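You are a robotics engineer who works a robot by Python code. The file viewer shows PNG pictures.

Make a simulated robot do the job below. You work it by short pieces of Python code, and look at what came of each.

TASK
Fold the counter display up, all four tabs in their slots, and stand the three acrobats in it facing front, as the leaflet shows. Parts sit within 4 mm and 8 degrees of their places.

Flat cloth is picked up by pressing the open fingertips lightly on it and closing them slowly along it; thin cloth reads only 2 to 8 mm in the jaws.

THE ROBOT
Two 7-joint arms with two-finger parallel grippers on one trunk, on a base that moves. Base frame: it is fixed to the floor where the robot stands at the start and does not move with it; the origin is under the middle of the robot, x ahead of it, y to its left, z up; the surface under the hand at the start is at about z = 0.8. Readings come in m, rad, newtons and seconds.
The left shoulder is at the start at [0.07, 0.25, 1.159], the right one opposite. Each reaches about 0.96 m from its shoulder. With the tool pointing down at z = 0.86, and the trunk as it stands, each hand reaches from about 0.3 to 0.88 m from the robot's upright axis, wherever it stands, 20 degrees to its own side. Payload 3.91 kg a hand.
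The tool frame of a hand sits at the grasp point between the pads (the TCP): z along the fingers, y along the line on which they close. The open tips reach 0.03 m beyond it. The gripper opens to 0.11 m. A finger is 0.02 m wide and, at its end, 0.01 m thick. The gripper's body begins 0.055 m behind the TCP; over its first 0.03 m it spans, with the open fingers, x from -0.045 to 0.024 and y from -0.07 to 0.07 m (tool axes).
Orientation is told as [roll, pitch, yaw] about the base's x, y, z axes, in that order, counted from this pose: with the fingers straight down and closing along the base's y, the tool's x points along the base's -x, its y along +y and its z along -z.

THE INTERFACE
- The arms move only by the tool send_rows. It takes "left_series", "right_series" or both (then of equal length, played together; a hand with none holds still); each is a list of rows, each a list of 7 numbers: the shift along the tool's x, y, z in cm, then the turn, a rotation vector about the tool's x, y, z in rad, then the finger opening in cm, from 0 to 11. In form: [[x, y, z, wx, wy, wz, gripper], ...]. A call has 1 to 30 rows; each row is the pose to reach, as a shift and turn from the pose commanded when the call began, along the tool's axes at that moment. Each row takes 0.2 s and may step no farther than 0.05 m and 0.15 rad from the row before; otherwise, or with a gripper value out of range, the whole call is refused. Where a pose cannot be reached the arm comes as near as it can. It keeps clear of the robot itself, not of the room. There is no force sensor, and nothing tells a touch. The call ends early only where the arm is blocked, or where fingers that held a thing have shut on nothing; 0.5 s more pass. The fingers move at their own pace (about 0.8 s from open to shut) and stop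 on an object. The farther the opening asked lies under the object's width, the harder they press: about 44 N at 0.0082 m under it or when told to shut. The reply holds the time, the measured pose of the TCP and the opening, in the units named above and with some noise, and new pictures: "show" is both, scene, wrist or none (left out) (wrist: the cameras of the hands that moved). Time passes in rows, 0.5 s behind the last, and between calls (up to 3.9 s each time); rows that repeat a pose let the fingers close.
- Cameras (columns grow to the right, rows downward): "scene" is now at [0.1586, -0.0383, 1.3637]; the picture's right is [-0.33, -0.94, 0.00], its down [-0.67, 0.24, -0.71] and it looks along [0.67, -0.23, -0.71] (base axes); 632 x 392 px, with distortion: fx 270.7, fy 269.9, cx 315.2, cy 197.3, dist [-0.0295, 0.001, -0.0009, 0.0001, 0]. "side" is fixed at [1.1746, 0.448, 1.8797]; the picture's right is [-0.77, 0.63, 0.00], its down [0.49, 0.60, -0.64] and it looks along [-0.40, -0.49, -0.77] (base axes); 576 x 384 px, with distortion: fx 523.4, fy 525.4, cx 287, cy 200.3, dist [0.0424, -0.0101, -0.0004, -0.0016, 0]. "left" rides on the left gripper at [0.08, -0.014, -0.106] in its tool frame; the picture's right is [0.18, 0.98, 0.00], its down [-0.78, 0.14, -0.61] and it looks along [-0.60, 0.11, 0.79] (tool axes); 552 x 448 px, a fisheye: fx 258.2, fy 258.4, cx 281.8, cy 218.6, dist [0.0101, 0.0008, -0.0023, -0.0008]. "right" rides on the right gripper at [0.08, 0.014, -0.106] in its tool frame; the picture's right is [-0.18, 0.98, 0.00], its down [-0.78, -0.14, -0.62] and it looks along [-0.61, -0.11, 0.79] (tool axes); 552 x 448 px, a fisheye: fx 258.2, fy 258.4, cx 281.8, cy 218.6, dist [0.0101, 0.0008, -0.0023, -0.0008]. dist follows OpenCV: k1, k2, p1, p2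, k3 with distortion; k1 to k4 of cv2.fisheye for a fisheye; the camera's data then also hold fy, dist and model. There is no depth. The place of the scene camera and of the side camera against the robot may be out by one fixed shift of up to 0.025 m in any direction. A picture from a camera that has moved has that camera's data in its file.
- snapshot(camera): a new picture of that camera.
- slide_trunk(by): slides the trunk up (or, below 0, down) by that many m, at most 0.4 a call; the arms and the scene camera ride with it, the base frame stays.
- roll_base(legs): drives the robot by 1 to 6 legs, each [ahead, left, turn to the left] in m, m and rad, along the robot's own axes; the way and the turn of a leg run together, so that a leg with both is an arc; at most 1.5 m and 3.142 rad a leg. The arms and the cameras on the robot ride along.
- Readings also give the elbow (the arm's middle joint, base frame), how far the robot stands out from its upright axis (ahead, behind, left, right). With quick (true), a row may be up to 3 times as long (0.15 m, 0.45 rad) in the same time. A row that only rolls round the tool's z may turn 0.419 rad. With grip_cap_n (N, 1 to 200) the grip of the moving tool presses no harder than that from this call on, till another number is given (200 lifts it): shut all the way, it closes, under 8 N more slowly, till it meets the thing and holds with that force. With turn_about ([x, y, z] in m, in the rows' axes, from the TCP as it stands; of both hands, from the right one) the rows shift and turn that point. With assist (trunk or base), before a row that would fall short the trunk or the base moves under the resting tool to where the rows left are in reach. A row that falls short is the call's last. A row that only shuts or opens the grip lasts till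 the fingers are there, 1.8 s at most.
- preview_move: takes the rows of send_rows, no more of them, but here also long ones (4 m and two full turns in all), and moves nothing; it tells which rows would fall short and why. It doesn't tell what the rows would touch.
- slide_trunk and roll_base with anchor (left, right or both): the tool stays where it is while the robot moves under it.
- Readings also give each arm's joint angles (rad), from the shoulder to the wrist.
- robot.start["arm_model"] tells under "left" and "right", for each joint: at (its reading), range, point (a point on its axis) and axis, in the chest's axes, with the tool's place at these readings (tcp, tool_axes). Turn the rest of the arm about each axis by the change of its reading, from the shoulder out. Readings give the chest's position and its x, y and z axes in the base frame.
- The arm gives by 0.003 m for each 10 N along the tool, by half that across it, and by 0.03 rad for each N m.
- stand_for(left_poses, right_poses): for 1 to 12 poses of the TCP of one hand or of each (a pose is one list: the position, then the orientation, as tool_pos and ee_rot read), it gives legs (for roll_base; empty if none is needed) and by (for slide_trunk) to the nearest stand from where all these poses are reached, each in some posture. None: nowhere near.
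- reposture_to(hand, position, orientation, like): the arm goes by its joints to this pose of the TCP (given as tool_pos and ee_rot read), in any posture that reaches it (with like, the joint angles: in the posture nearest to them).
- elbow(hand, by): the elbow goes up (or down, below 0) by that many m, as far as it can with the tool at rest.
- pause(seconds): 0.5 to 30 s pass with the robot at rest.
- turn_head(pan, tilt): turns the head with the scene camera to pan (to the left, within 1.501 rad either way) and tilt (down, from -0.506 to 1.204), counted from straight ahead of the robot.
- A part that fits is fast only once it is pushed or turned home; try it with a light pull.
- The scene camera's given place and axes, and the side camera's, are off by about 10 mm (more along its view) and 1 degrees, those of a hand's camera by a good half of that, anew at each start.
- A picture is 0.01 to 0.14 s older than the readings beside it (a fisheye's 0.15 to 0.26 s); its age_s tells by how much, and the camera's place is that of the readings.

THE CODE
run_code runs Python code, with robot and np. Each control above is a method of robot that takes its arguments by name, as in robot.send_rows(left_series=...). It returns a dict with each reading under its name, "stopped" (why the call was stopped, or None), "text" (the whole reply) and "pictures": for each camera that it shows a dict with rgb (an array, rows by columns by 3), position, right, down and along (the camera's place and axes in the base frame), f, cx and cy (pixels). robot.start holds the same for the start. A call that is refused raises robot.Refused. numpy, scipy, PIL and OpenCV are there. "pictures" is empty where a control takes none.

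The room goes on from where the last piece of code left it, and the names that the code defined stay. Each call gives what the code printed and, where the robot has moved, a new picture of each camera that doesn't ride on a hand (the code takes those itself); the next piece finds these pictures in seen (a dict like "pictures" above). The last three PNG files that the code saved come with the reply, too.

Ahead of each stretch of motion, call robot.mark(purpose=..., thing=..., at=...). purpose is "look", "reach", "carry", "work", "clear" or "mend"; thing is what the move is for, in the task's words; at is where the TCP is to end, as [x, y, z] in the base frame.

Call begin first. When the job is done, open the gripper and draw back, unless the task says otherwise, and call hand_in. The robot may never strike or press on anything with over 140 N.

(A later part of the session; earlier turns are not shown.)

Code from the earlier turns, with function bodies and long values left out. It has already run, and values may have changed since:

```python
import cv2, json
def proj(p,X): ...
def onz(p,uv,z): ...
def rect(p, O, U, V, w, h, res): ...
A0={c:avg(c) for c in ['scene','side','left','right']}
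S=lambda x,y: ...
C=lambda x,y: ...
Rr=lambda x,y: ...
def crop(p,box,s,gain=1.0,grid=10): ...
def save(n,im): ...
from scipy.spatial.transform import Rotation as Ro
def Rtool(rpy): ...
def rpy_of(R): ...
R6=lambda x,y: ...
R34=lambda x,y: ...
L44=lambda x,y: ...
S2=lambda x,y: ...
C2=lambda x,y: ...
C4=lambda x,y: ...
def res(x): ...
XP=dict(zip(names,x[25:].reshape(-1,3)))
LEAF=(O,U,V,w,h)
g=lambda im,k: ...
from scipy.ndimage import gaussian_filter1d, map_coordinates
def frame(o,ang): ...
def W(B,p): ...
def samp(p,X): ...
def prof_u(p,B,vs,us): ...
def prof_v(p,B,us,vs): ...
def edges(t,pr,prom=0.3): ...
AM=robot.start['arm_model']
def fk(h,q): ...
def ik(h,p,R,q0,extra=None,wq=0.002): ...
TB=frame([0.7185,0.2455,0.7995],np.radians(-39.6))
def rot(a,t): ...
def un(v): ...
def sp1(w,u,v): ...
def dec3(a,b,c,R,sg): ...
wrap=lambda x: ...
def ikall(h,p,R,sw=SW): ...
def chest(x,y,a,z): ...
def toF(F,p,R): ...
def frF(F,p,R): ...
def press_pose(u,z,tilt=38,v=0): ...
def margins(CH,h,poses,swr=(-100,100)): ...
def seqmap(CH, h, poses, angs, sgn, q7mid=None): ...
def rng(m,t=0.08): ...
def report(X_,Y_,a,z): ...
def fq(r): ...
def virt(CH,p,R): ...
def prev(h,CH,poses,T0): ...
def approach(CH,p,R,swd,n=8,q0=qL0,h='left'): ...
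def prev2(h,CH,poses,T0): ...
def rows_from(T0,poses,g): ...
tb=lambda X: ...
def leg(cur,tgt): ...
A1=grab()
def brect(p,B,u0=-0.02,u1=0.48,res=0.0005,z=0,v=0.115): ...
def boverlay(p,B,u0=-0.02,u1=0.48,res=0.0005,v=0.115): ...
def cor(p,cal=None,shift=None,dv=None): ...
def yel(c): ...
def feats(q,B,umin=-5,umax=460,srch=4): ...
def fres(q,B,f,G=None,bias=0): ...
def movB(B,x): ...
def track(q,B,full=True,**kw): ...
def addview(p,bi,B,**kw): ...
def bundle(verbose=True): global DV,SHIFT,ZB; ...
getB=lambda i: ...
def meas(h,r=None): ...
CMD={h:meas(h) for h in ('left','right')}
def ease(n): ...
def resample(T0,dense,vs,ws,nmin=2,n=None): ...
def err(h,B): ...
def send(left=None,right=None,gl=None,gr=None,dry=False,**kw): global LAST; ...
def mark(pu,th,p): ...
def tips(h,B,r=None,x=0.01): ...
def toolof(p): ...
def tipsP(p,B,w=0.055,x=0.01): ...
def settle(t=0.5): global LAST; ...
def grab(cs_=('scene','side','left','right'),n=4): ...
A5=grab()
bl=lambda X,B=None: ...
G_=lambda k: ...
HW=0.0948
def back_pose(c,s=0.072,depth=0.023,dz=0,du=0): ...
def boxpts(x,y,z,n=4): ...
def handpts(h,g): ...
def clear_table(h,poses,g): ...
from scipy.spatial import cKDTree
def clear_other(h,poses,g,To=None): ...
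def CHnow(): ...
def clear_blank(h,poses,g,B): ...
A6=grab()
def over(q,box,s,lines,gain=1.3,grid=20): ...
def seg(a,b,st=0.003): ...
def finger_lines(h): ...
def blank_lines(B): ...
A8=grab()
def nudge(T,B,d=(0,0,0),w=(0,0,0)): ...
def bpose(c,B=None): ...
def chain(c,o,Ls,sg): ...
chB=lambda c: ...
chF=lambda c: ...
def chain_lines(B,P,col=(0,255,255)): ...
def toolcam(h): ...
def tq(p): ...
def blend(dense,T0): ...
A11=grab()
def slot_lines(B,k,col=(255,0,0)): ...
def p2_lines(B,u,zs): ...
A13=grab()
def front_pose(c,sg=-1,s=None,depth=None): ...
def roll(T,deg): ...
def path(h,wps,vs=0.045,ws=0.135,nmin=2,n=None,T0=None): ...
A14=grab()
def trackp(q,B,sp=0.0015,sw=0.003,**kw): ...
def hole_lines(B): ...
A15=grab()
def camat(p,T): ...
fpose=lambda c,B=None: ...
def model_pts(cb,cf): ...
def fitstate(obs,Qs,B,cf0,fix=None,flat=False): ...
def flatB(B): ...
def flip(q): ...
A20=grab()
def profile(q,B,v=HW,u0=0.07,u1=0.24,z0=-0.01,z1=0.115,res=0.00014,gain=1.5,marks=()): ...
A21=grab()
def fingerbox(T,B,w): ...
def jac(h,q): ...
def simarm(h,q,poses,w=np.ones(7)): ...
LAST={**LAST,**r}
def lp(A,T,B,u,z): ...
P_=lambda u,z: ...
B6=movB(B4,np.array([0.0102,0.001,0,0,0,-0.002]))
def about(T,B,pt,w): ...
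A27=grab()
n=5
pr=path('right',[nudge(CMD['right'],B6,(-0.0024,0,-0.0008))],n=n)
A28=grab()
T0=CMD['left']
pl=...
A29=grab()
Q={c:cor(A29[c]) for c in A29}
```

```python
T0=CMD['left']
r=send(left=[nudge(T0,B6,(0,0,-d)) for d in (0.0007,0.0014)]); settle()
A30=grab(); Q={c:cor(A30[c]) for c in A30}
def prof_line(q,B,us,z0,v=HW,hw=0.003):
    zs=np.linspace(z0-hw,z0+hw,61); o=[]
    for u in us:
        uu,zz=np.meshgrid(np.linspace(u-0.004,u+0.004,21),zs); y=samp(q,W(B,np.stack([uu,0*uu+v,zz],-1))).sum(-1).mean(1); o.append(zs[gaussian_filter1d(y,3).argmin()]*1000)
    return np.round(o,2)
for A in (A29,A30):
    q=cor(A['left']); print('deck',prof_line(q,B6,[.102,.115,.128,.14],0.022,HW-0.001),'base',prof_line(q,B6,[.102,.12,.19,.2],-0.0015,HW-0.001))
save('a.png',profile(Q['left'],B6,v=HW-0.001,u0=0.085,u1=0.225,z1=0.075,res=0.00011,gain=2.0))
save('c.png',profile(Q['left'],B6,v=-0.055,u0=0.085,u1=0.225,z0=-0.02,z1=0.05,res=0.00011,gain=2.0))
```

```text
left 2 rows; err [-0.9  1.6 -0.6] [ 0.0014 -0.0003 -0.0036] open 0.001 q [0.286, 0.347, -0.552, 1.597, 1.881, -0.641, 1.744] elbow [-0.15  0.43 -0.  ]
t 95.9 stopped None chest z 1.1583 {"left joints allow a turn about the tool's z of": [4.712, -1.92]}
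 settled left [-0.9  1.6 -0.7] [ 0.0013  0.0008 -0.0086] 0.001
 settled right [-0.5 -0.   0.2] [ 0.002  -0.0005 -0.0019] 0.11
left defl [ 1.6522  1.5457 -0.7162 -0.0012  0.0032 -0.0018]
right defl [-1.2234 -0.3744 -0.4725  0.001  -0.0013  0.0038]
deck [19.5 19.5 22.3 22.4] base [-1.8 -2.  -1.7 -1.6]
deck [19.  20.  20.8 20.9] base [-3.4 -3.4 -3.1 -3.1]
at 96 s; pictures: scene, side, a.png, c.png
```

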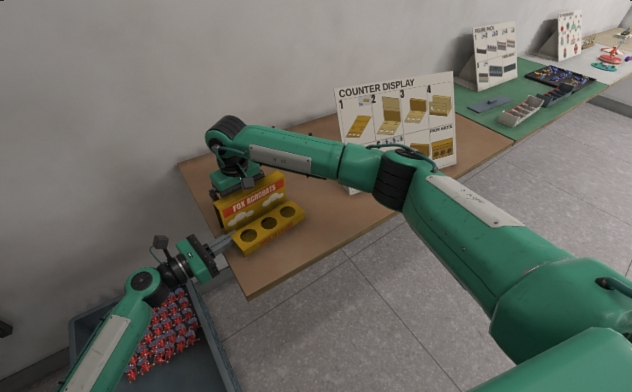

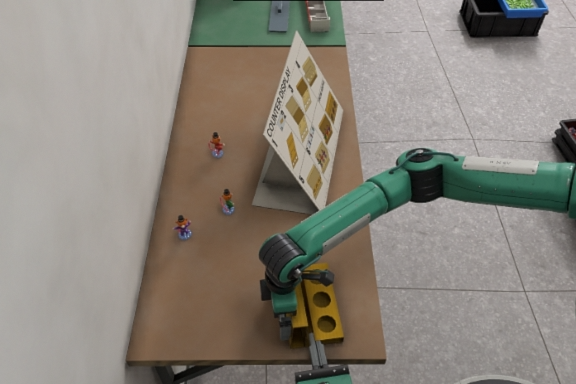

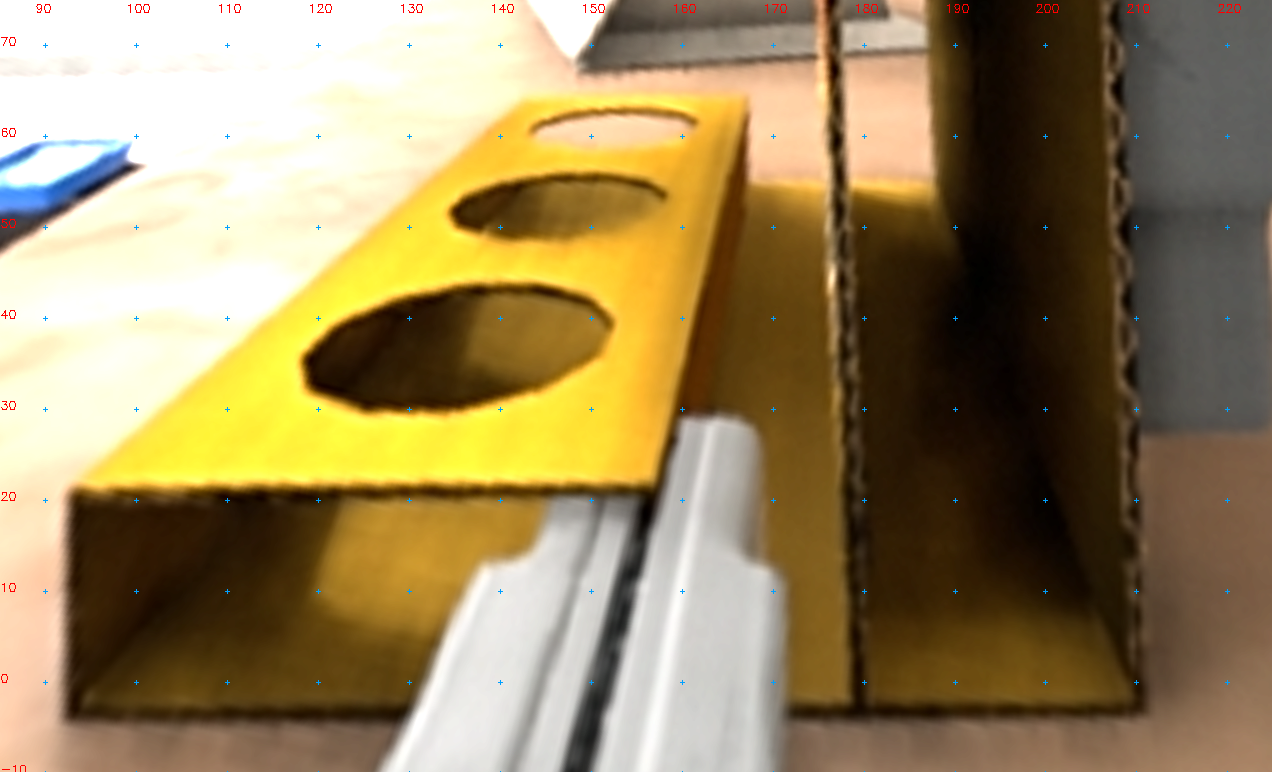

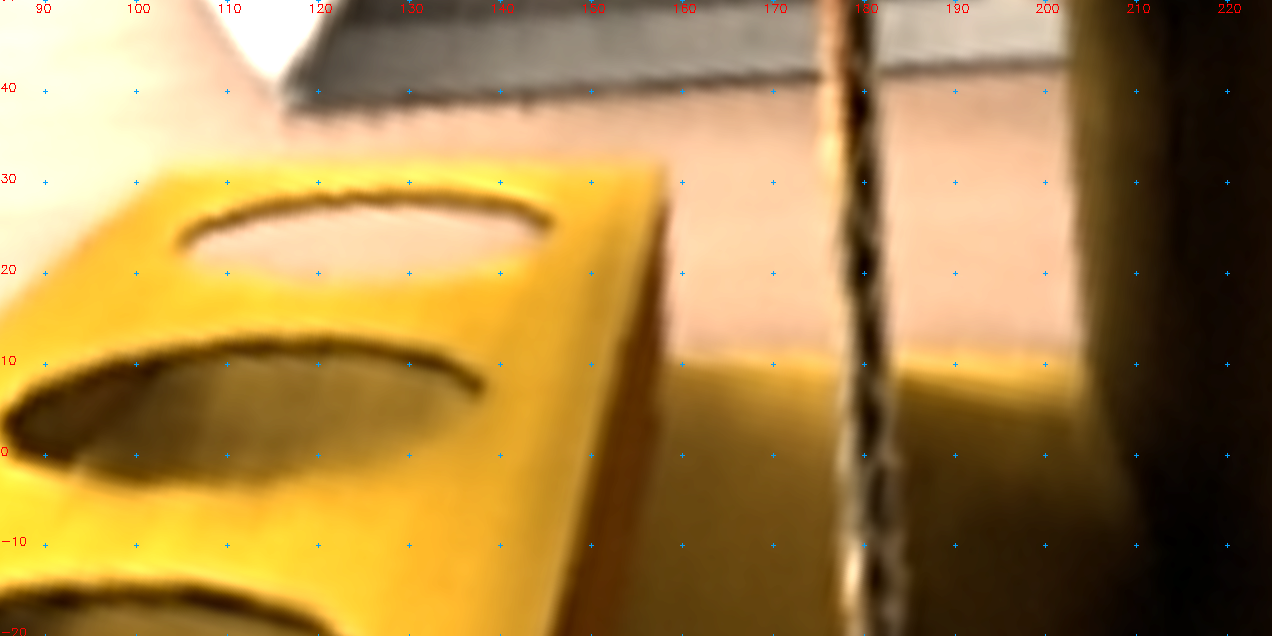

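```python
B7=movB(B6,np.array([-0.0127,-0.0005,0,0,0,-0.003])); BC=B7
wr=[nudge(CMD['right'],B7,(0.006,0,0.004)),frF(B7,*press_pose(0.228,0.095,1,0.02)),frF(B7,*press_pose(0.216,0.111,1,0.02)),frF(B7,*press_pose(0.172,0.111,1,0.02)),frF(B7,*press_pose(0.162,0.102,1,0.02)),frF(B7,*press_pose(0.165,0.091,1,0.02))]
pr=path('right',wr,vs=0.016)
pr+=path('right',[frF(B7,*press_pose(0.1742,0.091,1,0.02))],T0=pr[-1],n=5)
print(bl([W(T,[.01,0,.03]) for T in pr],B7).round()[:,[0,2]].tolist())
mark('work','counter display back wall',pr[-1][0])
r=send(right=pr); settle()
A31=grab(); Q={c:cor(A31[c]) for c in A31}
save('a.png',profile(Q['left'],B7,u0=0.09,u1=0.24,marks=[chB((90,90,90)),chF((90,90,90))]))
```

```text
[[226.0, 24.0], [228.0, 30.0], [228.0, 40.0], [228.0, 52.0], [228.0, 65.0], [228.0, 79.0], [228.0, 95.0], [221.0, 108.0], [207.0, 111.0], [193.0, 111.0], [179.0, 111.0], [168.0, 110.0], [162.0, 102.0], [163.0, 95.0], [165.0, 91.0], [166.0, 91.0], [168.0, 91.0], [171.0, 91.0], [173.0, 91.0], [174.0, 91.0]]
right 20 rows; err [-1.5 -0.5  1.4] [-0.      0.0025  0.005 ] open 0.11 q [1.3, 0.335, -1.283, 1.457, -1.861, 1.716, -2.482] elbow [-0.1  -0.35  0.26]
t 100.8 stopped None chest z 1.1586 {"right joints allow a turn about the tool's z of": [5.585, -0.524]}
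 settled left [-0.6  0.9  0.1] [0.0006 0.0039 0.0054] 0.0009
 settled right [-1.4 -0.5  1.5] [-0.      0.0025  0.005 ] 0.11
left defl [-1.0499  0.381  -0.3907 -0.0008  0.0022 -0.0015]
right defl [-0.8042  0.0119  1.3972  0.0004  0.0018  0.0059]
at 101 s; pictures: scene, side, a.png
```

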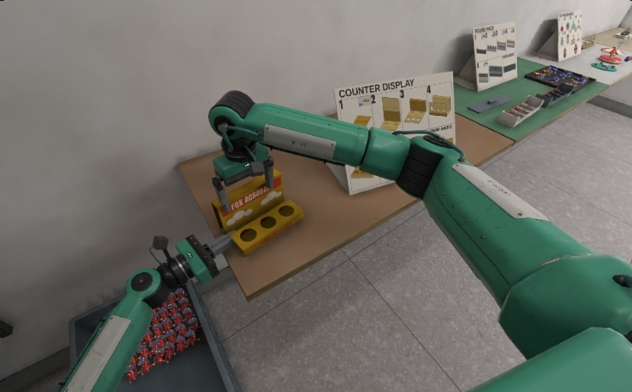

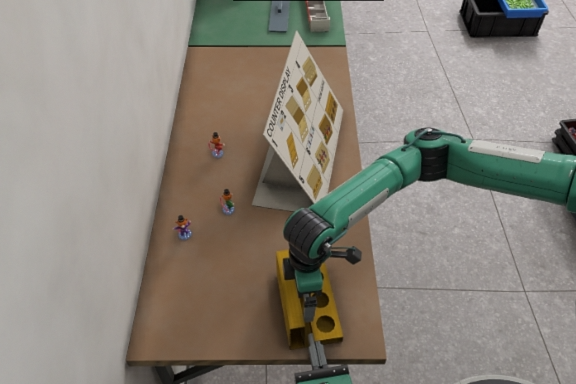

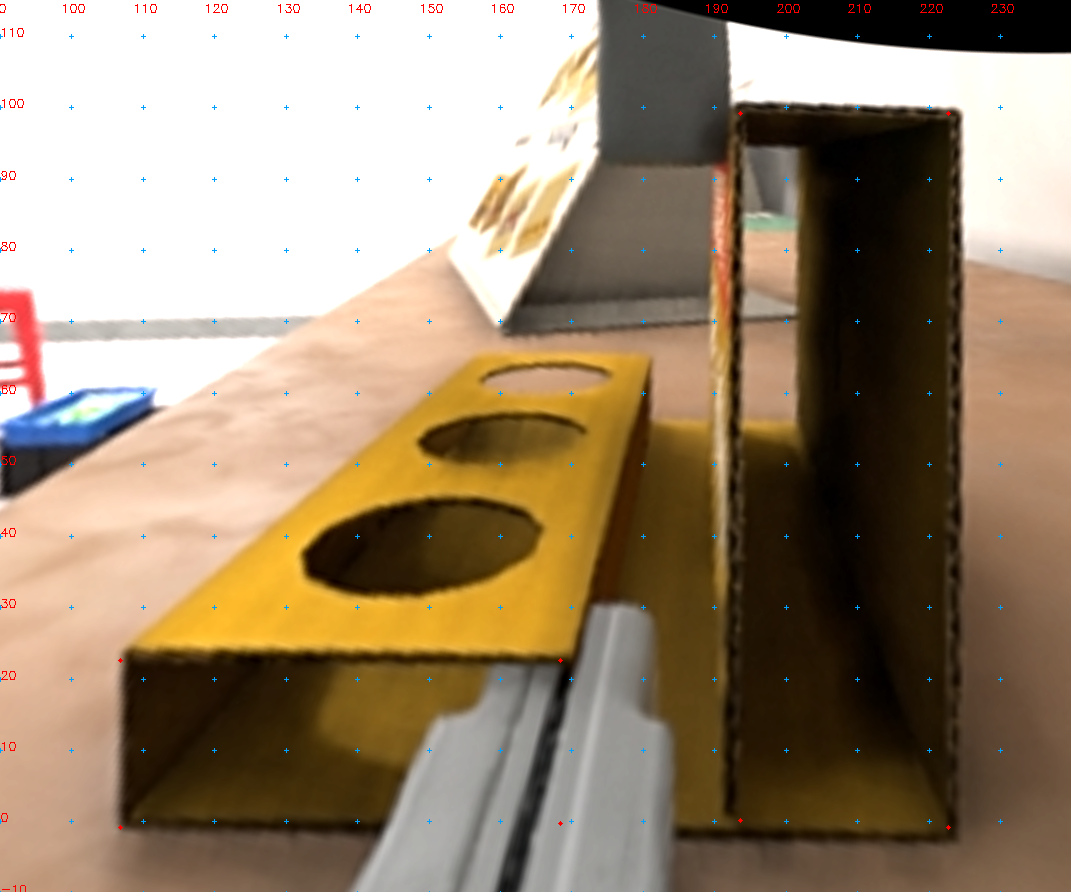

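```python
T0=CMD['left']; Tr=nudge(CMD['right'],B7,(-0.010,0,0.022))
pr=path('right',[nudge(CMD['right'],B7,(-0.006,0,0.002)),Tr],n=4)
pl=[nudge(T0,B7,(0,0,d)) for d in (0.0,0.0005,0.001,0.001)]
mark('clear','counter display',nudge(T0,B7,(0,0.06,0.001))[0])
r=send(left=pl+[pl[-1]],right=pr+[Tr],gl=[0,0,0,0,1.25]); settle(1.0)
A32=grab(); Q={c:cor(A32[c]) for c in A32}
save('a.png',profile(Q['left'],B7,u0=0.09,u1=0.24,marks=[chB((90,90,90)),chF((90,90,90))]+fingerbox(meas('left'),B7,0.0063)))
save('b.png',over(Q['right'],(40,0,480,260),3,[],1.6))
```

```text
left 5 rows; err [-0.4  0.6 -1.1] [0.0012 0.0048 0.0054] open 0.0129 q [0.283, 0.346, -0.55, 1.597, 1.88, -0.632, 1.747] elbow [-0.15  0.43 -0.  ]
right 5 rows; err [ 0.3 -0.1  1.9] [0.002  0.0005 0.0001] open 0.11 q [1.323, 0.353, -1.269, 1.503, -1.834, 1.747, -2.452] elbow [-0.11 -0.36  0.27]
t 102.6 stopped None chest z 1.1585 {"left joints allow a turn about the tool's z of": [4.712, -1.92], "right joints allow a turn about the tool's z of": [5.585, -0.524]}
 settled left [-0.4  0.7 -0.9] [0.0016 0.0068 0.0044] 0.0129
 settled right [ 0.3 -0.1  1.5] [-0.      0.0005  0.    ] 0.11
left defl [-1.0418  0.3724 -0.3373 -0.0005  0.0036 -0.0009]
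right defl [ 1.3158 -0.0418  1.6709 -0.0016 -0.0019 -0.0005]
at 104 s; pictures: scene, side, a.png, b.png
```

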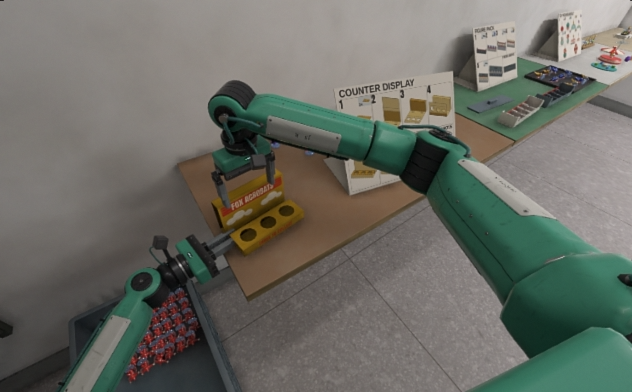

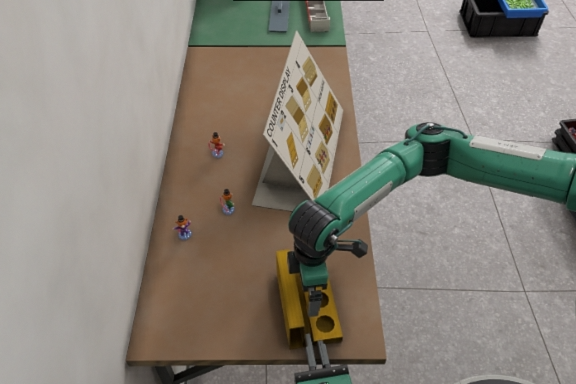

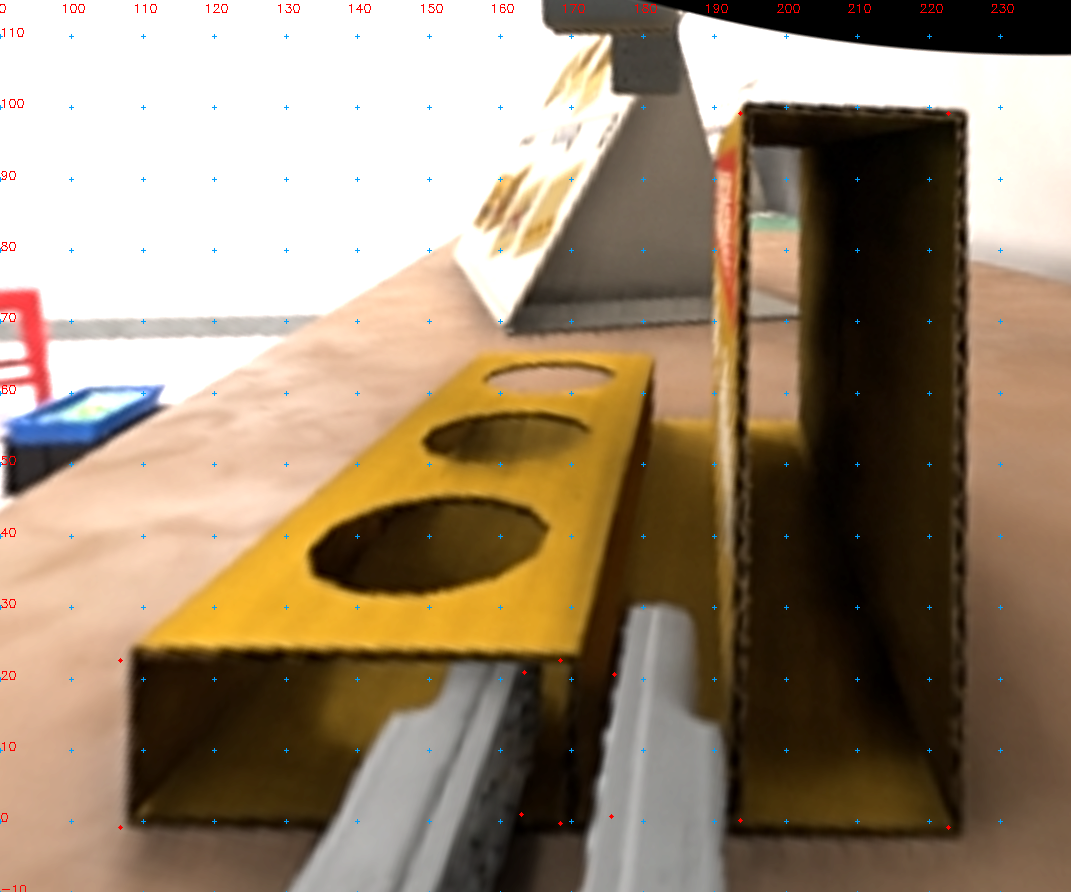

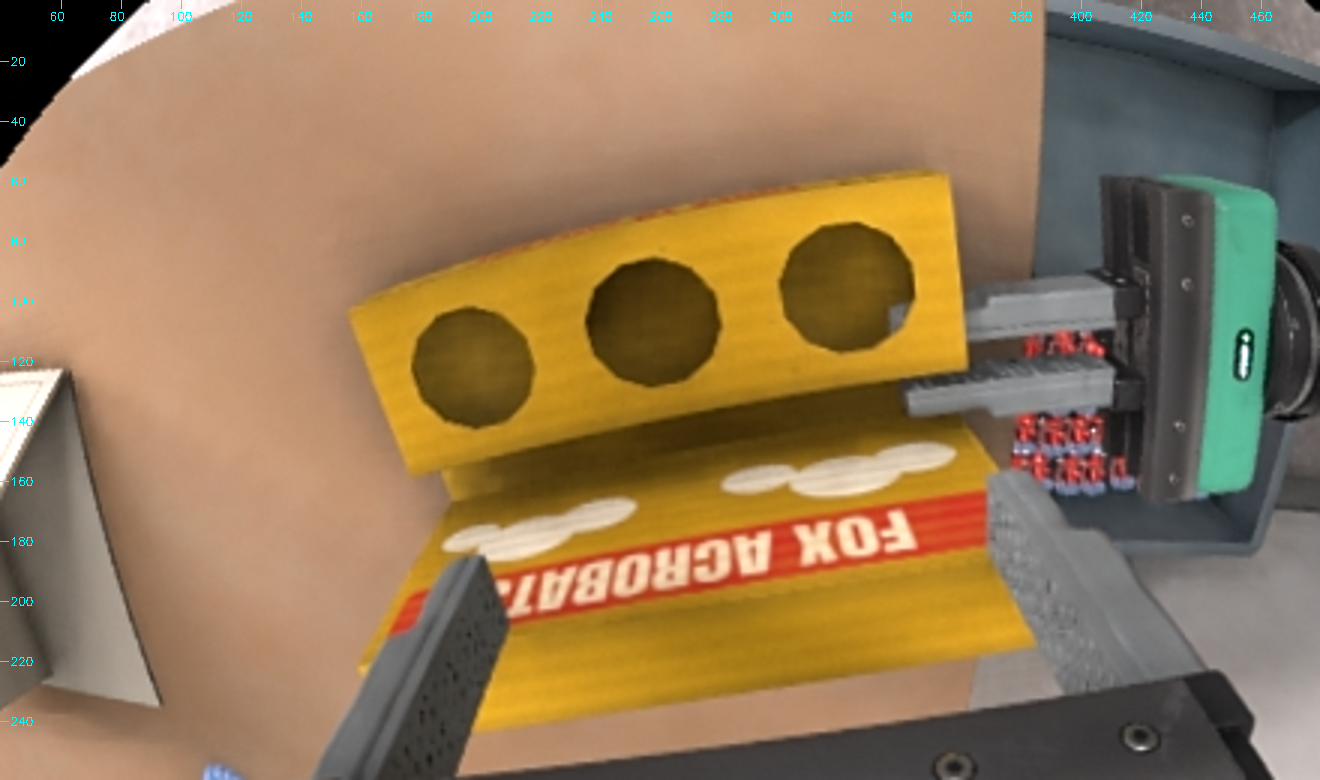

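```python
pl=path('left',[nudge(CMD['left'],B7,(0,0.028,0)),nudge(CMD['left'],B7,(0,0.06,0.0))],vs=0.012)
r=send(left=pl); settle()
A33=grab(); Q={c:cor(A33[c]) for c in A33}
save('a.png',profile(Q['left'],B7,u0=0.09,u1=0.24,marks=[chB((90,90,90)),chF((90,90,90))],gain=2.0))
ACR={k:np.array([*XP[k+'Hat'][:2],0.80]) for k in 'grp'}
def facecrop(q,X,size=0.1,px=240,zc=0.04,gain=1.3,label=''):
    c=X+[0,0,zc]; d=un(c-q['position']); rt=un(np.cross(d,[0,0,1])); dn=np.cross(d,rt)
    im=np.clip(rect(q,c-size/2*(rt+dn),rt,dn,size+1e-6,size+1e-6,size/px)*gain,0,255).astype(np.uint8).copy()
    dd=-d@TB[1]; cv2.putText(im,'%s az%d el%d d%d'%(label,round(np.degrees(np.arctan2(dd[1],dd[0]))),np.degrees(np.arcsin(dd[2])),np.linalg.norm(c-q['position'])*100),(2,12),0,0.42,(0,0,255)); return im
sel={'p':[(A8,'left'),(A13,'left'),(A27,'left'),(A14,'right'),(A0,'side'),(A1,'scene')],'g':[(A6,'left'),(A13,'left'),(A0,'left'),(A15,'right'),(A0,'side'),(A5,'right')],'r':[(A11,'left'),(A21,'left'),(A0,'right'),(A20,'right'),(A0,'side'),(A5,'right')]}
save('b.png',np.vstack([np.hstack([facecrop(cor(A[c]),ACR[k]) for A,c in sel[k]]) for k in sel]))
```

```text
left 7 rows; err [-0.4  0.3  0.1] [0.0012 0.0058 0.0064] open 0.0129 q [0.202, 0.447, -0.48, 1.679, 1.96, -0.674, 1.714] elbow [-0.18  0.47  0.01]
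t 105.5 stopped None chest z 1.158 {"left joints allow a turn about the tool's z of": [4.712, -1.92]}
 settled left [-0.3  0.2  0. ] [0.0009 0.0039 0.0044] 0.0129
 settled right [0.1 0.1 1.8] [-0.      0.0005  0.    ] 0.11
left defl [-0.3518 -0.5092  1.1659  0.001   0.0029  0.0013]
right defl [ 1.2337 -0.0634  1.669  -0.0014 -0.0019 -0.0004]
at 106 s; pictures: scene, side, a.png, b.png
```

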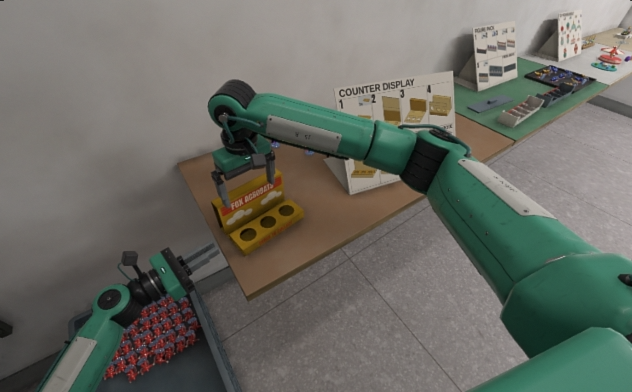

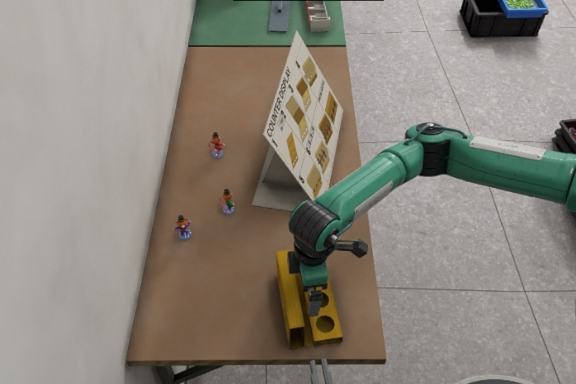

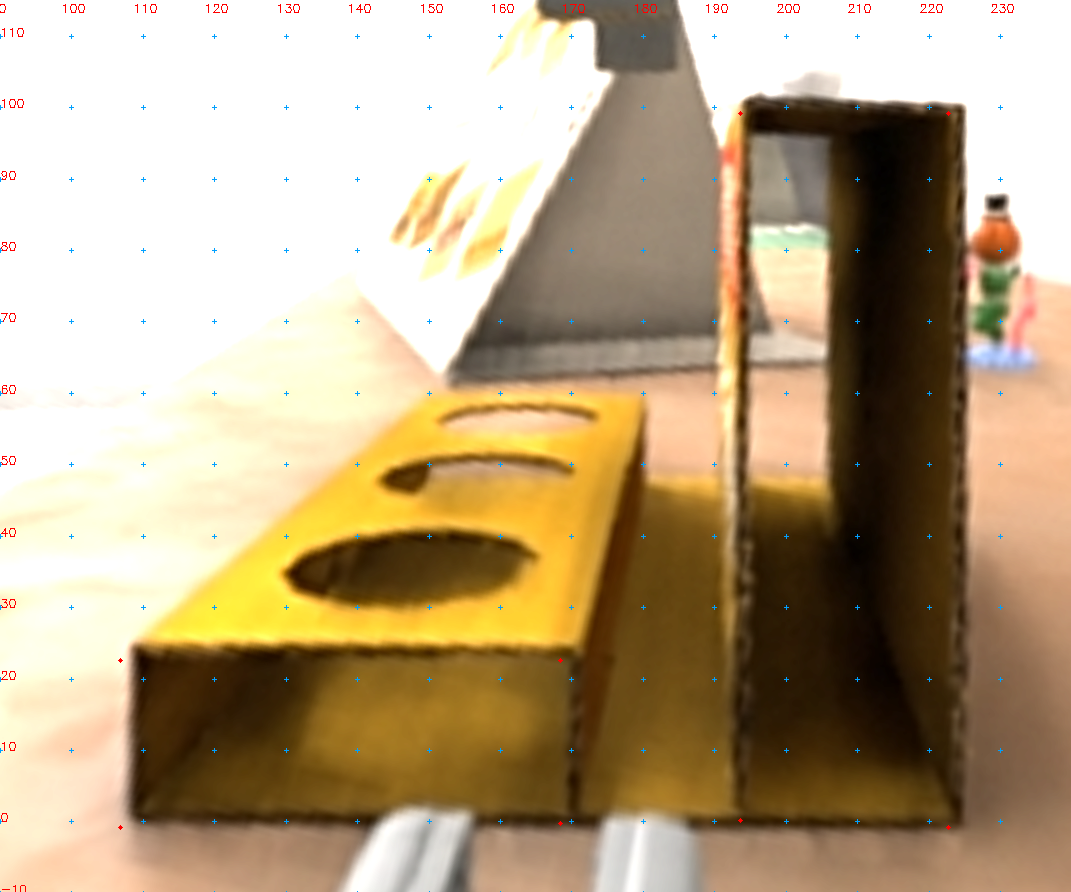

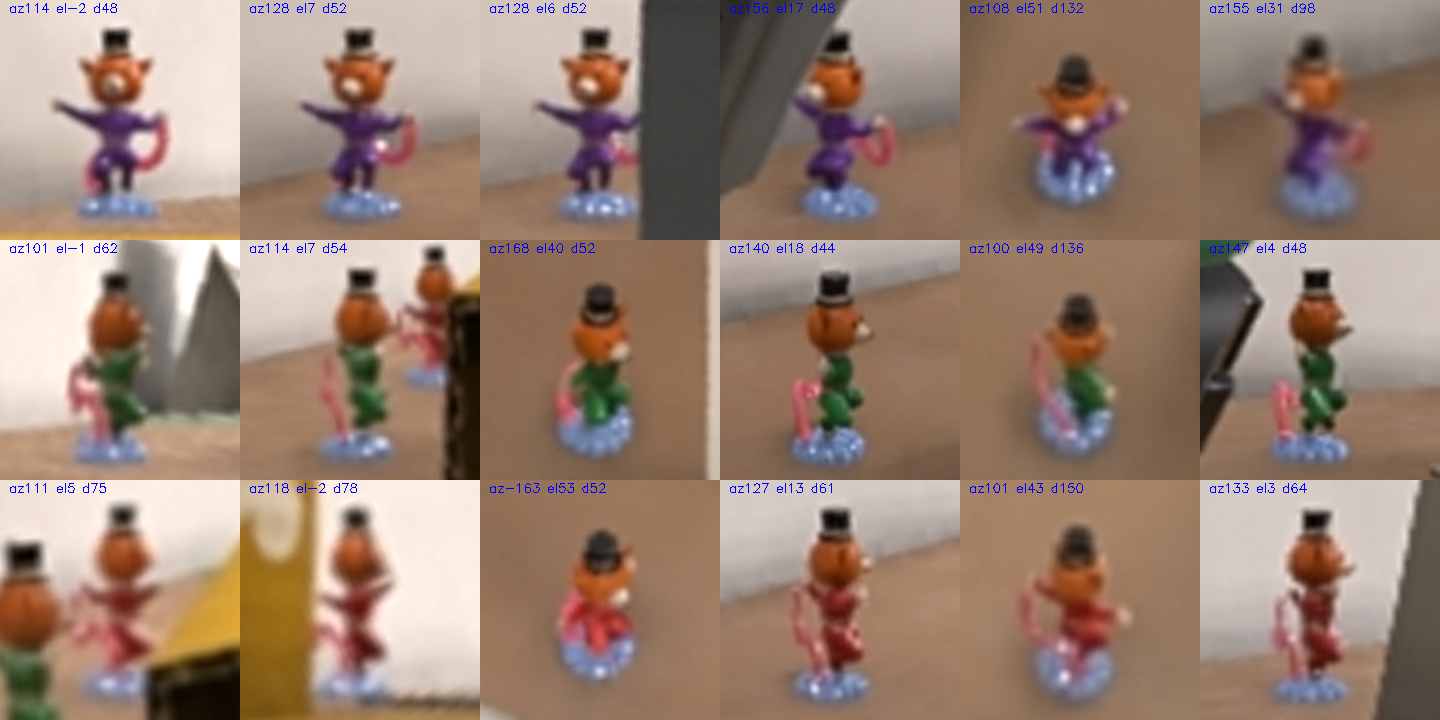

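```python
B8=movB(B7,np.array([0.0012,0,0,0,0,0])); BC=B8
UH=0.1378
HOLE={'g':0.0599,'r':0.0,'p':-0.0599}
a_,b_=np.meshgrid(np.linspace(0,LEAF[3],30),np.linspace(0,LEAF[4],22)); LP=LEAF[0]+a_.reshape(-1,1)*LEAF[1]+b_.reshape(-1,1)*LEAF[2]
back=un(np.cross(LEAF[1],[0,0,-1])); top=LEAF[0]+np.linspace(0,LEAF[3],30)[:,None]*LEAF[1]
LP=np.vstack([LP]+[top-[0,0,z] for z in np.linspace(0,0.26,15)]); LT=cKDTree(LP)
def downT(P,yaw_t): return (np.array(P,float),Rtool([0,0,np.radians(-39.6+yaw_t)]))
FACE={'g':206,'p':108,'r':235}; YB=np.degrees(np.arctan2(B8[1][1,0],B8[1][0,0]))+39.6; print(YB)
def armclear(h,CH,q):
    p,R,P=fk(h,q); P=W(CH,P); X=np.vstack([seg(P[1],P[3],0.02),seg(P[3],P[5],0.02)]); return LT.query(X)[0].min()
picks={k:downT(ACR[k]+[0,0,0.1],FACE[k]-180) for k in 'grp'}
places={k:downT(W(B8,[UH,HOLE[k],0.1]),YB) for k in 'grp'}
lo,hi=np.array(AM['left']['range']).T; out=[]
for X_ in (-0.32,-0.27,-0.22):
  for Y_ in (-0.45,-0.38,-0.31,-0.24,-0.18):
    if np.hypot(X_+0.072,Y_-0.152)<0.39: continue
    for a in (-45,-35,-25,-15):
      for z in (1.1586,1.25):
        o=W(TB,[X_,Y_,0]); CH=chest(o[0],o[1],np.radians(-39.6+a),z); m=[];cl=[];q6=[];q4=[]
        for T in list(picks.values())+list(places.values()):
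            r_=ikall('left',*toF(CH,*T),np.radians([0]))
            if r_ is None: m.append(-1); cl.append(0); q6.append(0); q4.append(0); continue
            q=flip(r_[0][0]); m.append(np.minimum(q-lo,hi-q).min()); cl.append(armclear('left',CH,q)); q6.append(q[5]); q4.append(q[3])
        out.append((X_,Y_,a,z,min(m),min(cl),min(q6),min(q4)))
out=np.array(out); print(out[np.argsort(-np.minimum(out[:,4]/3,out[:,5]))[:16]].round(3))
```

```text
8.028465555876512
[[ -0.32   -0.45  -15.      1.25    0.252   0.076  -1.417   0.798]
 [ -0.32   -0.38  -15.      1.25    0.194   0.071  -1.419   0.363]
 [ -0.32   -0.38  -15.      1.159   0.14    0.048  -1.512   0.561]
 [ -0.27   -0.45  -15.      1.25    0.118   0.089  -1.431   1.06 ]
 [ -0.32   -0.31  -25.      1.25    0.118   0.074  -1.432   0.378]
 [ -0.27   -0.38  -15.      1.25    0.1     0.083  -1.435   0.788]
 [ -0.32   -0.38  -25.      1.25    0.082   0.082  -1.429   0.835]
 [ -0.32   -0.24  -35.      1.25    0.032   0.076  -1.446   0.319]
 [ -0.32   -0.31  -25.      1.159   0.022   0.05   -1.52    0.57 ]
 [ -0.27   -0.38  -15.      1.159   0.003   0.063  -1.521   0.892]
 [ -0.22   -0.45  -15.      1.25    0.003   0.102  -1.451   1.261]
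 [ -0.27   -0.38  -25.      1.25   -0.006   0.101  -1.447   1.074]
 [ -0.32   -0.31  -35.      1.25   -0.012   0.088  -1.442   0.84 ]
 [ -0.32   -0.45  -25.      1.25   -0.039   0.085  -1.425   1.081]
 [ -0.32   -0.45  -15.      1.159  -0.073   0.05   -1.51    0.9  ]
 [ -0.27   -0.45  -25.      1.25   -0.096   0.101  -1.443   1.285]]
at 106 s; pictures: none, as the robot has not moved
```

```python
def best(h,CH,T,sws=(-15,0,15)):
    lo,hi=np.array(AM[h]['range']).T
    r_=ikall(h,*toF(CH,*T),np.radians(sws))
    if r_ is None: return (-1,0,None)
    o=[]
    for q in r_[0]:
        q=flip(q) if h=='left' else q; m=min(np.minimum(q-lo,hi-q)[:6].min(),q[3]-0.2); o.append((m,armclear(h,CH,q),q))
    return o[1] if len(o)>1 else o[0]
for h in ('left','right'):
  out=[]
  for X_ in (-0.34,-0.29,-0.24):
   for Y_ in (-0.52,-0.45,-0.38,-0.31,-0.24,-0.17,-0.1):
    if np.hypot(X_+0.072,Y_-0.152)<0.36: continue
    for a in (-40,-30,-22,-15,-7,0,10):
      for z in (1.25,1.32,1.40,1.48):
        o=W(TB,[X_,Y_,0]); CH=chest(o[0],o[1],np.radians(-39.6+a),z)
        b=[best(h,CH,T,(0,)) for T in list(picks.values())+list(places.values())]
        out.append((X_,Y_,a,z,min(x[0] for x in b),min(x[1] for x in b)))
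  out=np.array(out); print(h); print(out[np.argsort(-np.minimum(out[:,4]/2.2,out[:,5]))[:10]].round(3))
```

```text
left
[[ -0.24   -0.38  -30.      1.48    0.248   0.103]
 [ -0.24   -0.38  -22.      1.4     0.286   0.103]
 [ -0.24   -0.31  -30.      1.4     0.233   0.103]
 [ -0.24   -0.38  -22.      1.48    0.226   0.103]
 [ -0.24   -0.38  -15.      1.4     0.241   0.102]
 [ -0.24   -0.45  -22.      1.48    0.319   0.102]
 [ -0.24   -0.45  -15.      1.4     0.345   0.101]
 [ -0.24   -0.45  -15.      1.48    0.347   0.101]
 [ -0.29   -0.38  -22.      1.4     0.27    0.101]
 [ -0.29   -0.45  -30.      1.48    0.263   0.101]]
right
[[-0.24  -0.31  10.     1.4    0.231  0.095]
 [-0.24  -0.24  10.     1.48   0.357  0.093]
 [-0.24  -0.31  10.     1.32   0.263  0.091]
 [-0.24  -0.24  10.     1.4    0.401  0.089]
 [-0.29  -0.31  10.     1.4    0.254  0.088]
 [-0.24  -0.17  10.     1.48   0.507  0.088]
 [-0.24  -0.17   0.     1.48   0.36   0.086]
 [-0.24  -0.24   0.     1.4    0.226  0.085]
 [-0.29  -0.17  10.     1.48   0.311  0.084]
 [-0.24  -0.24   0.     1.48   0.184  0.09 ]]
at 106 s; pictures: none, as the robot has not moved
```

```python
print('plate corner',tb(onz(cor(A0['side']),S(429,399)[1],0.802)),'support foot',tb(onz(cor(A0['side']),S(476,303)[1],0.802)))
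mark('reach','green acrobat',ACR['g']+[0,0,0.1])
r=robot.slide_trunk(by=0.24); LAST={**LAST,**r}; print(r['stopped'],r['chest position'],r['left_tool_pos'],r['right_tool_pos'])
for h in CMD: CMD[h]=(CMD[h][0]+[0,0,0.24],CMD[h][1]); print(err(h,B8))
o=W(TB,[-0.24,-0.38,0]); STAND=[o[0],o[1],np.radians(-39.6-22)]
cur=LAST['robot x, y, heading']
Fn=frame([cur[0],cur[1],0],cur[2]); Fs=frame([STAND[0],STAND[1],0],STAND[2])
vv=lambda T:frF(Fn,*toF(Fs,*T))
def gT(P,az,tilt=0):
    T=downT(P,az-180); R=T[1]@rot([0,1.,0],-np.radians(tilt))[0]; return (np.array(P)-0.03*R[:,2],R)   # P = fingertip centre
print(gT([0,0,0],180,10)[1].T@TB[1])
pic=LEAF[0]+0.36*LEAF[1]+0.247*LEAF[2]; print('pic',tb(pic))
TpR=gT(W(TB,[0.02,-0.70,0.115]),169,15); TpL=gT(W(TB,[0.385,-0.30,0.2]),125)
pl=path('left',[vv(TpL)]); n=len(pl); pr=path('right',[vv(TpR)],n=n); print(n)
print(simarm('left',LAST['left_joint angles'],pl)[-1].round(2),simarm('right',LAST['right_joint angles'],pr)[-1].round(2))
print(tb([T[0] for T in pl])[::4].round(2),tb([T[0] for T in pr])[::4].round(2),clear_other('left',pl[:8],3))
print('right hand to leaflet',LT.query(W(TpR,handpts('right',11)))[0].min(), proj(camat(A33['right'],TpR),[pic,LEAF[0]+0.26*LEAF[1]+0.235*LEAF[2]]))
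send(left=pl,right=pr,dry=True)
```

```text
plate corner [[ 0.3037 -0.4168  0.0025]] support foot [[ 0.2764 -0.4976  0.0025]]
None [0.4601, 0.6058, 1.3971] [0.855, 0.1894, 1.0514] [0.7823, 0.0614, 1.1838]
(array([ 0. ,  1.3, -1.7]), array([0.0009, 0.0039, 0.0064]))
(array([ 1.1, -0.4, -0.7]), array([ 0.001 ,  0.0025, -0.001 ]))
[[-0.9848 -0.     -0.1736]
 [-0.      1.      0.    ]
 [ 0.1736  0.     -0.9848]]
pic [ 0.0733 -0.7398  0.0514]
29
[ 0.78  0.88 -0.97  1.79  1.09 -1.61  0.17] [ 0.68  0.95 -1.54  2.28 -2.67  1.31 -1.88]
[[0.14 0.05 0.25]
 [0.14 0.07 0.25]
 [0.15 0.1  0.25]
 [0.16 0.14 0.24]
 [0.16 0.18 0.24]
 [0.17 0.22 0.23]
 [0.17 0.26 0.23]
 [0.18 0.27 0.23]] [[ 0.16 -0.1   0.38]
 [ 0.13 -0.11  0.36]
 [ 0.09 -0.12  0.32]
 [ 0.03 -0.13  0.28]
 [-0.03 -0.14  0.24]
 [-0.08 -0.15  0.19]
 [-0.12 -0.16  0.16]
 [-0.14 -0.17  0.14]] [106. 108. 110. 112. 115. 119. 124. 130.]
right hand to leaflet 0.07682795924857146 [[262.594  185.6791]
 [364.0956 182.4455]]
every row is in reach
at 109 s; pictures: scene, side
```

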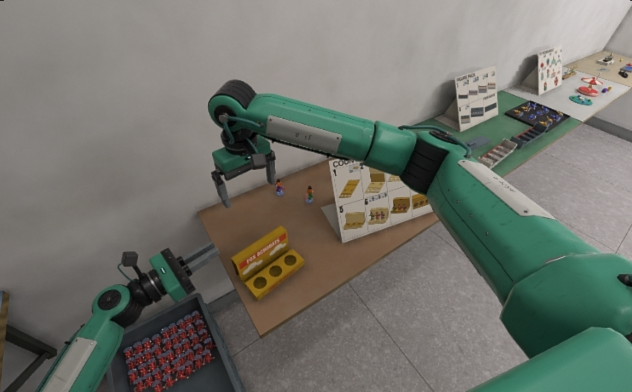

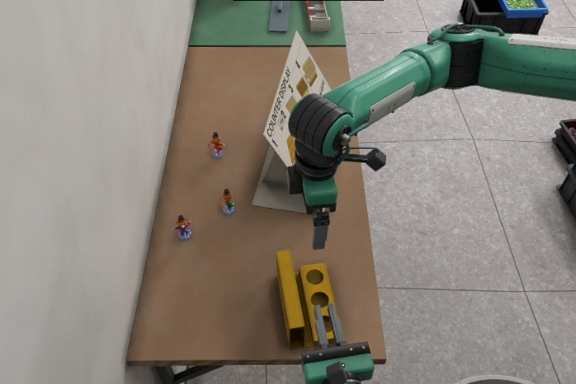

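```python
import inspect
print('pl',[tb(p[0]).round(3) for p in pl[::7]])
print('pr',[tb(p[0]).round(3) for p in pr[::7]])
L=leg(np.array(cur),STAND); print(L)
def basepath(cur,L,n=11):
    o=[]
    for s in np.linspace(0,1,n):
        th=L[2]*s
        if abs(th)>1e-6: V=np.array([[np.sin(th),-(1-np.cos(th))],[1-np.cos(th),np.sin(th)]])/th
        else: V=np.eye(2)
        d=frame([0,0,0],cur[2])[1][:2,:2]@V@(np.array(L[:2])*s)
        o.append(frame([cur[0]+d[0],cur[1]+d[1],0],cur[2]+th))
    return o
F0=frame([cur[0],cur[1],0],cur[2])
DISP=W(B8,boxpts((0.10,0.25),(-0.1,0.1),(0,0.102),12))
from scipy.spatial import cKDTree
DT=cKDTree(DISP)
print('disp tb',tb(DISP).min(0),tb(DISP).max(0))
for F in basepath(cur,L):
    o=[]
    for h,T,g in (('left',pl[-1],4),('right',pr[-1],11)):
        T2=frF(F,*toF(F0,*T)); X=W(T2,handpts(h,g))
        o.append((tb(T2[0]).round(3),round(LT.query(X)[0].min(),3),round(DT.query(X)[0].min(),3),tb(X)[:,2].min().round(3)))
    print(tb(F[0]).round(3)[:2],o)
print([round(DT.query(W(T,handpts('left',4)))[0].min(),3) for T in pl])
print([round(LT.query(W(T,handpts('right',11)))[0].min(),3) for T in pr])
print(LAST['stands out'],LAST['robot x, y, heading'])
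for k in 'grp': print(k,tb(W(B8,[UH,HOLE[k],0])))
```

```text
pl [array([0.141, 0.045, 0.253]), array([0.148, 0.09 , 0.249]), array([0.16 , 0.163, 0.241]), array([0.17 , 0.233, 0.234]), array([0.177, 0.272, 0.23 ])]
pr [array([ 0.162, -0.102,  0.382]), array([ 0.101, -0.115,  0.335]), array([ 0.003, -0.136,  0.259]), array([-0.092, -0.157,  0.185]), array([-0.144, -0.169,  0.144])]
[0.3413924458259983, -0.4095484937093149, -0.12312281922850699]
disp tb [ 0.0825 -0.2299  0.0018] [ 0.2589 -0.0109  0.1038]
[-0.434  0.116] [(array([0.177, 0.272, 0.23 ]), np.float64(0.621), np.float64(0.28), np.float64(0.2)), (array([-0.144, -0.169,  0.144]), np.float64(0.309), np.float64(0.214), np.float64(0.112))]
[-0.412  0.068] [(array([0.201, 0.216, 0.23 ]), np.float64(0.564), np.float64(0.226), np.float64(0.2)), (array([-0.126, -0.221,  0.144]), np.float64(0.273), np.float64(0.202), np.float64(0.112))]
[-0.39   0.019] [(array([0.224, 0.16 , 0.23 ]), np.float64(0.507), np.float64(0.175), np.float64(0.2)), (array([-0.108, -0.273,  0.144]), np.float64(0.245), np.float64(0.191), np.float64(0.112))]
[-0.369 -0.03 ] [(array([0.246, 0.103, 0.23 ]), np.float64(0.45), np.float64(0.13), np.float64(0.2)), (array([-0.09 , -0.326,  0.144]), np.float64(0.222), np.float64(0.18), np.float64(0.112))]
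[-0.349 -0.079] [(array([0.268, 0.047, 0.23 ]), np.float64(0.393), np.float64(0.103), np.float64(0.2)), (array([-0.074, -0.378,  0.144]), np.float64(0.199), np.float64(0.181), np.float64(0.112))]
[-0.329 -0.129] [(array([ 0.29 , -0.011,  0.23 ]), np.float64(0.337), np.float64(0.1), np.float64(0.2)), (array([-0.058, -0.431,  0.144]), np.float64(0.178), np.float64(0.2), np.float64(0.112))]
[-0.31  -0.179] [(array([ 0.31 , -0.068,  0.23 ]), np.float64(0.28), np.float64(0.104), np.float64(0.2)), (array([-0.042, -0.484,  0.144]), np.float64(0.156), np.float64(0.23), np.float64(0.112))]
[-0.292 -0.229] [(array([ 0.33 , -0.126,  0.23 ]), np.float64(0.224), np.float64(0.109), np.float64(0.2)), (array([-0.028, -0.538,  0.144]), np.float64(0.136), np.float64(0.268), np.float64(0.112))]
[-0.274 -0.279] [(array([ 0.349, -0.184,  0.23 ]), np.float64(0.172), np.float64(0.114), np.float64(0.2)), (array([-0.014, -0.591,  0.144]), np.float64(0.116), np.float64(0.312), np.float64(0.112))]
[-0.257 -0.329] [(array([ 0.367, -0.242,  0.23 ]), np.float64(0.125), np.float64(0.131), np.float64(0.2)), (array([-0.   , -0.645,  0.144]), np.float64(0.096), np.float64(0.359), np.float64(0.112))]
[-0.24 -0.38] [(array([ 0.385, -0.3  ,  0.23 ]), np.float64(0.095), np.float64(0.169), np.float64(0.2)), (array([ 0.012, -0.699,  0.144]), np.float64(0.077), np.float64(0.409), np.float64(0.112))]
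[np.float64(0.144), np.float64(0.144), np.float64(0.144), np.float64(0.144), np.float64(0.145), np.float64(0.147), np.float64(0.15), np.float64(0.154), np.float64(0.159), np.float64(0.164), np.float64(0.169), np.float64(0.174), np.float64(0.179), np.float64(0.185), np.float64(0.191), np.float64(0.197), np.float64(0.204), np.float64(0.212), np.float64(0.219), np.float64(0.227), np.float64(0.235), np.float64(0.242), np.float64(0.25), np.float64(0.257), np.float64(0.263), np.float64(0.269), np.float64(0.274), np.float64(0.278), np.float64(0.28)]
[np.float64(0.275), np.float64(0.274), np.float64(0.274), np.float64(0.273), np.float64(0.272), np.float64(0.272), np.float64(0.271), np.float64(0.271), np.float64(0.271), np.float64(0.271), np.float64(0.272), np.float64(0.272), np.float64(0.273), np.float64(0.275), np.float64(0.276), np.float64(0.278), np.float64(0.28), np.float64(0.283), np.float64(0.285), np.float64(0.288), np.float64(0.29), np.float64(0.293), np.float64(0.296), np.float64(0.298), np.float64(0.301), np.float64(0.303), np.float64(0.306), np.float64(0.308), np.float64(0.309)]
[0.686, 0.29, 0.498, 0.45] [0.4583, 0.6117, -0.952]
g [ 0.1255 -0.0663  0.0018]
r [ 0.1338 -0.1256  0.0018]
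p [ 0.1422 -0.1849  0.0018]
at 109 s; pictures: none, as the robot has not moved
```

```python
G=grab(('scene','side'),2)
print(robot.start['stands out'])
Fs_=frame([STAND[0],STAND[1],0],STAND[2])
def circ(F,r,z): 
    a=np.linspace(0,2*np.pi,120); return W(F,np.c_[r*np.cos(a),r*np.sin(a),np.full(120,z)])
for c in ('scene','side'):
    q=cor(G[c]); H,Wd=q['rgb'].shape[:2]
    save(c+'_o.png',over(q,np.array([0,0,Wd,H]),2,[(circ(F0,0.29,0.0),(255,0,0)),(circ(Fs_,0.29,0.0),(0,255,0)),(circ(Fs_,0.29,0.3),(0,255,255))],gain=1.3,grid=50))
```

```text
[0.625, 0.29, 0.444, 0.706]
at 109 s; pictures: scene_o.png, side_o.png
```

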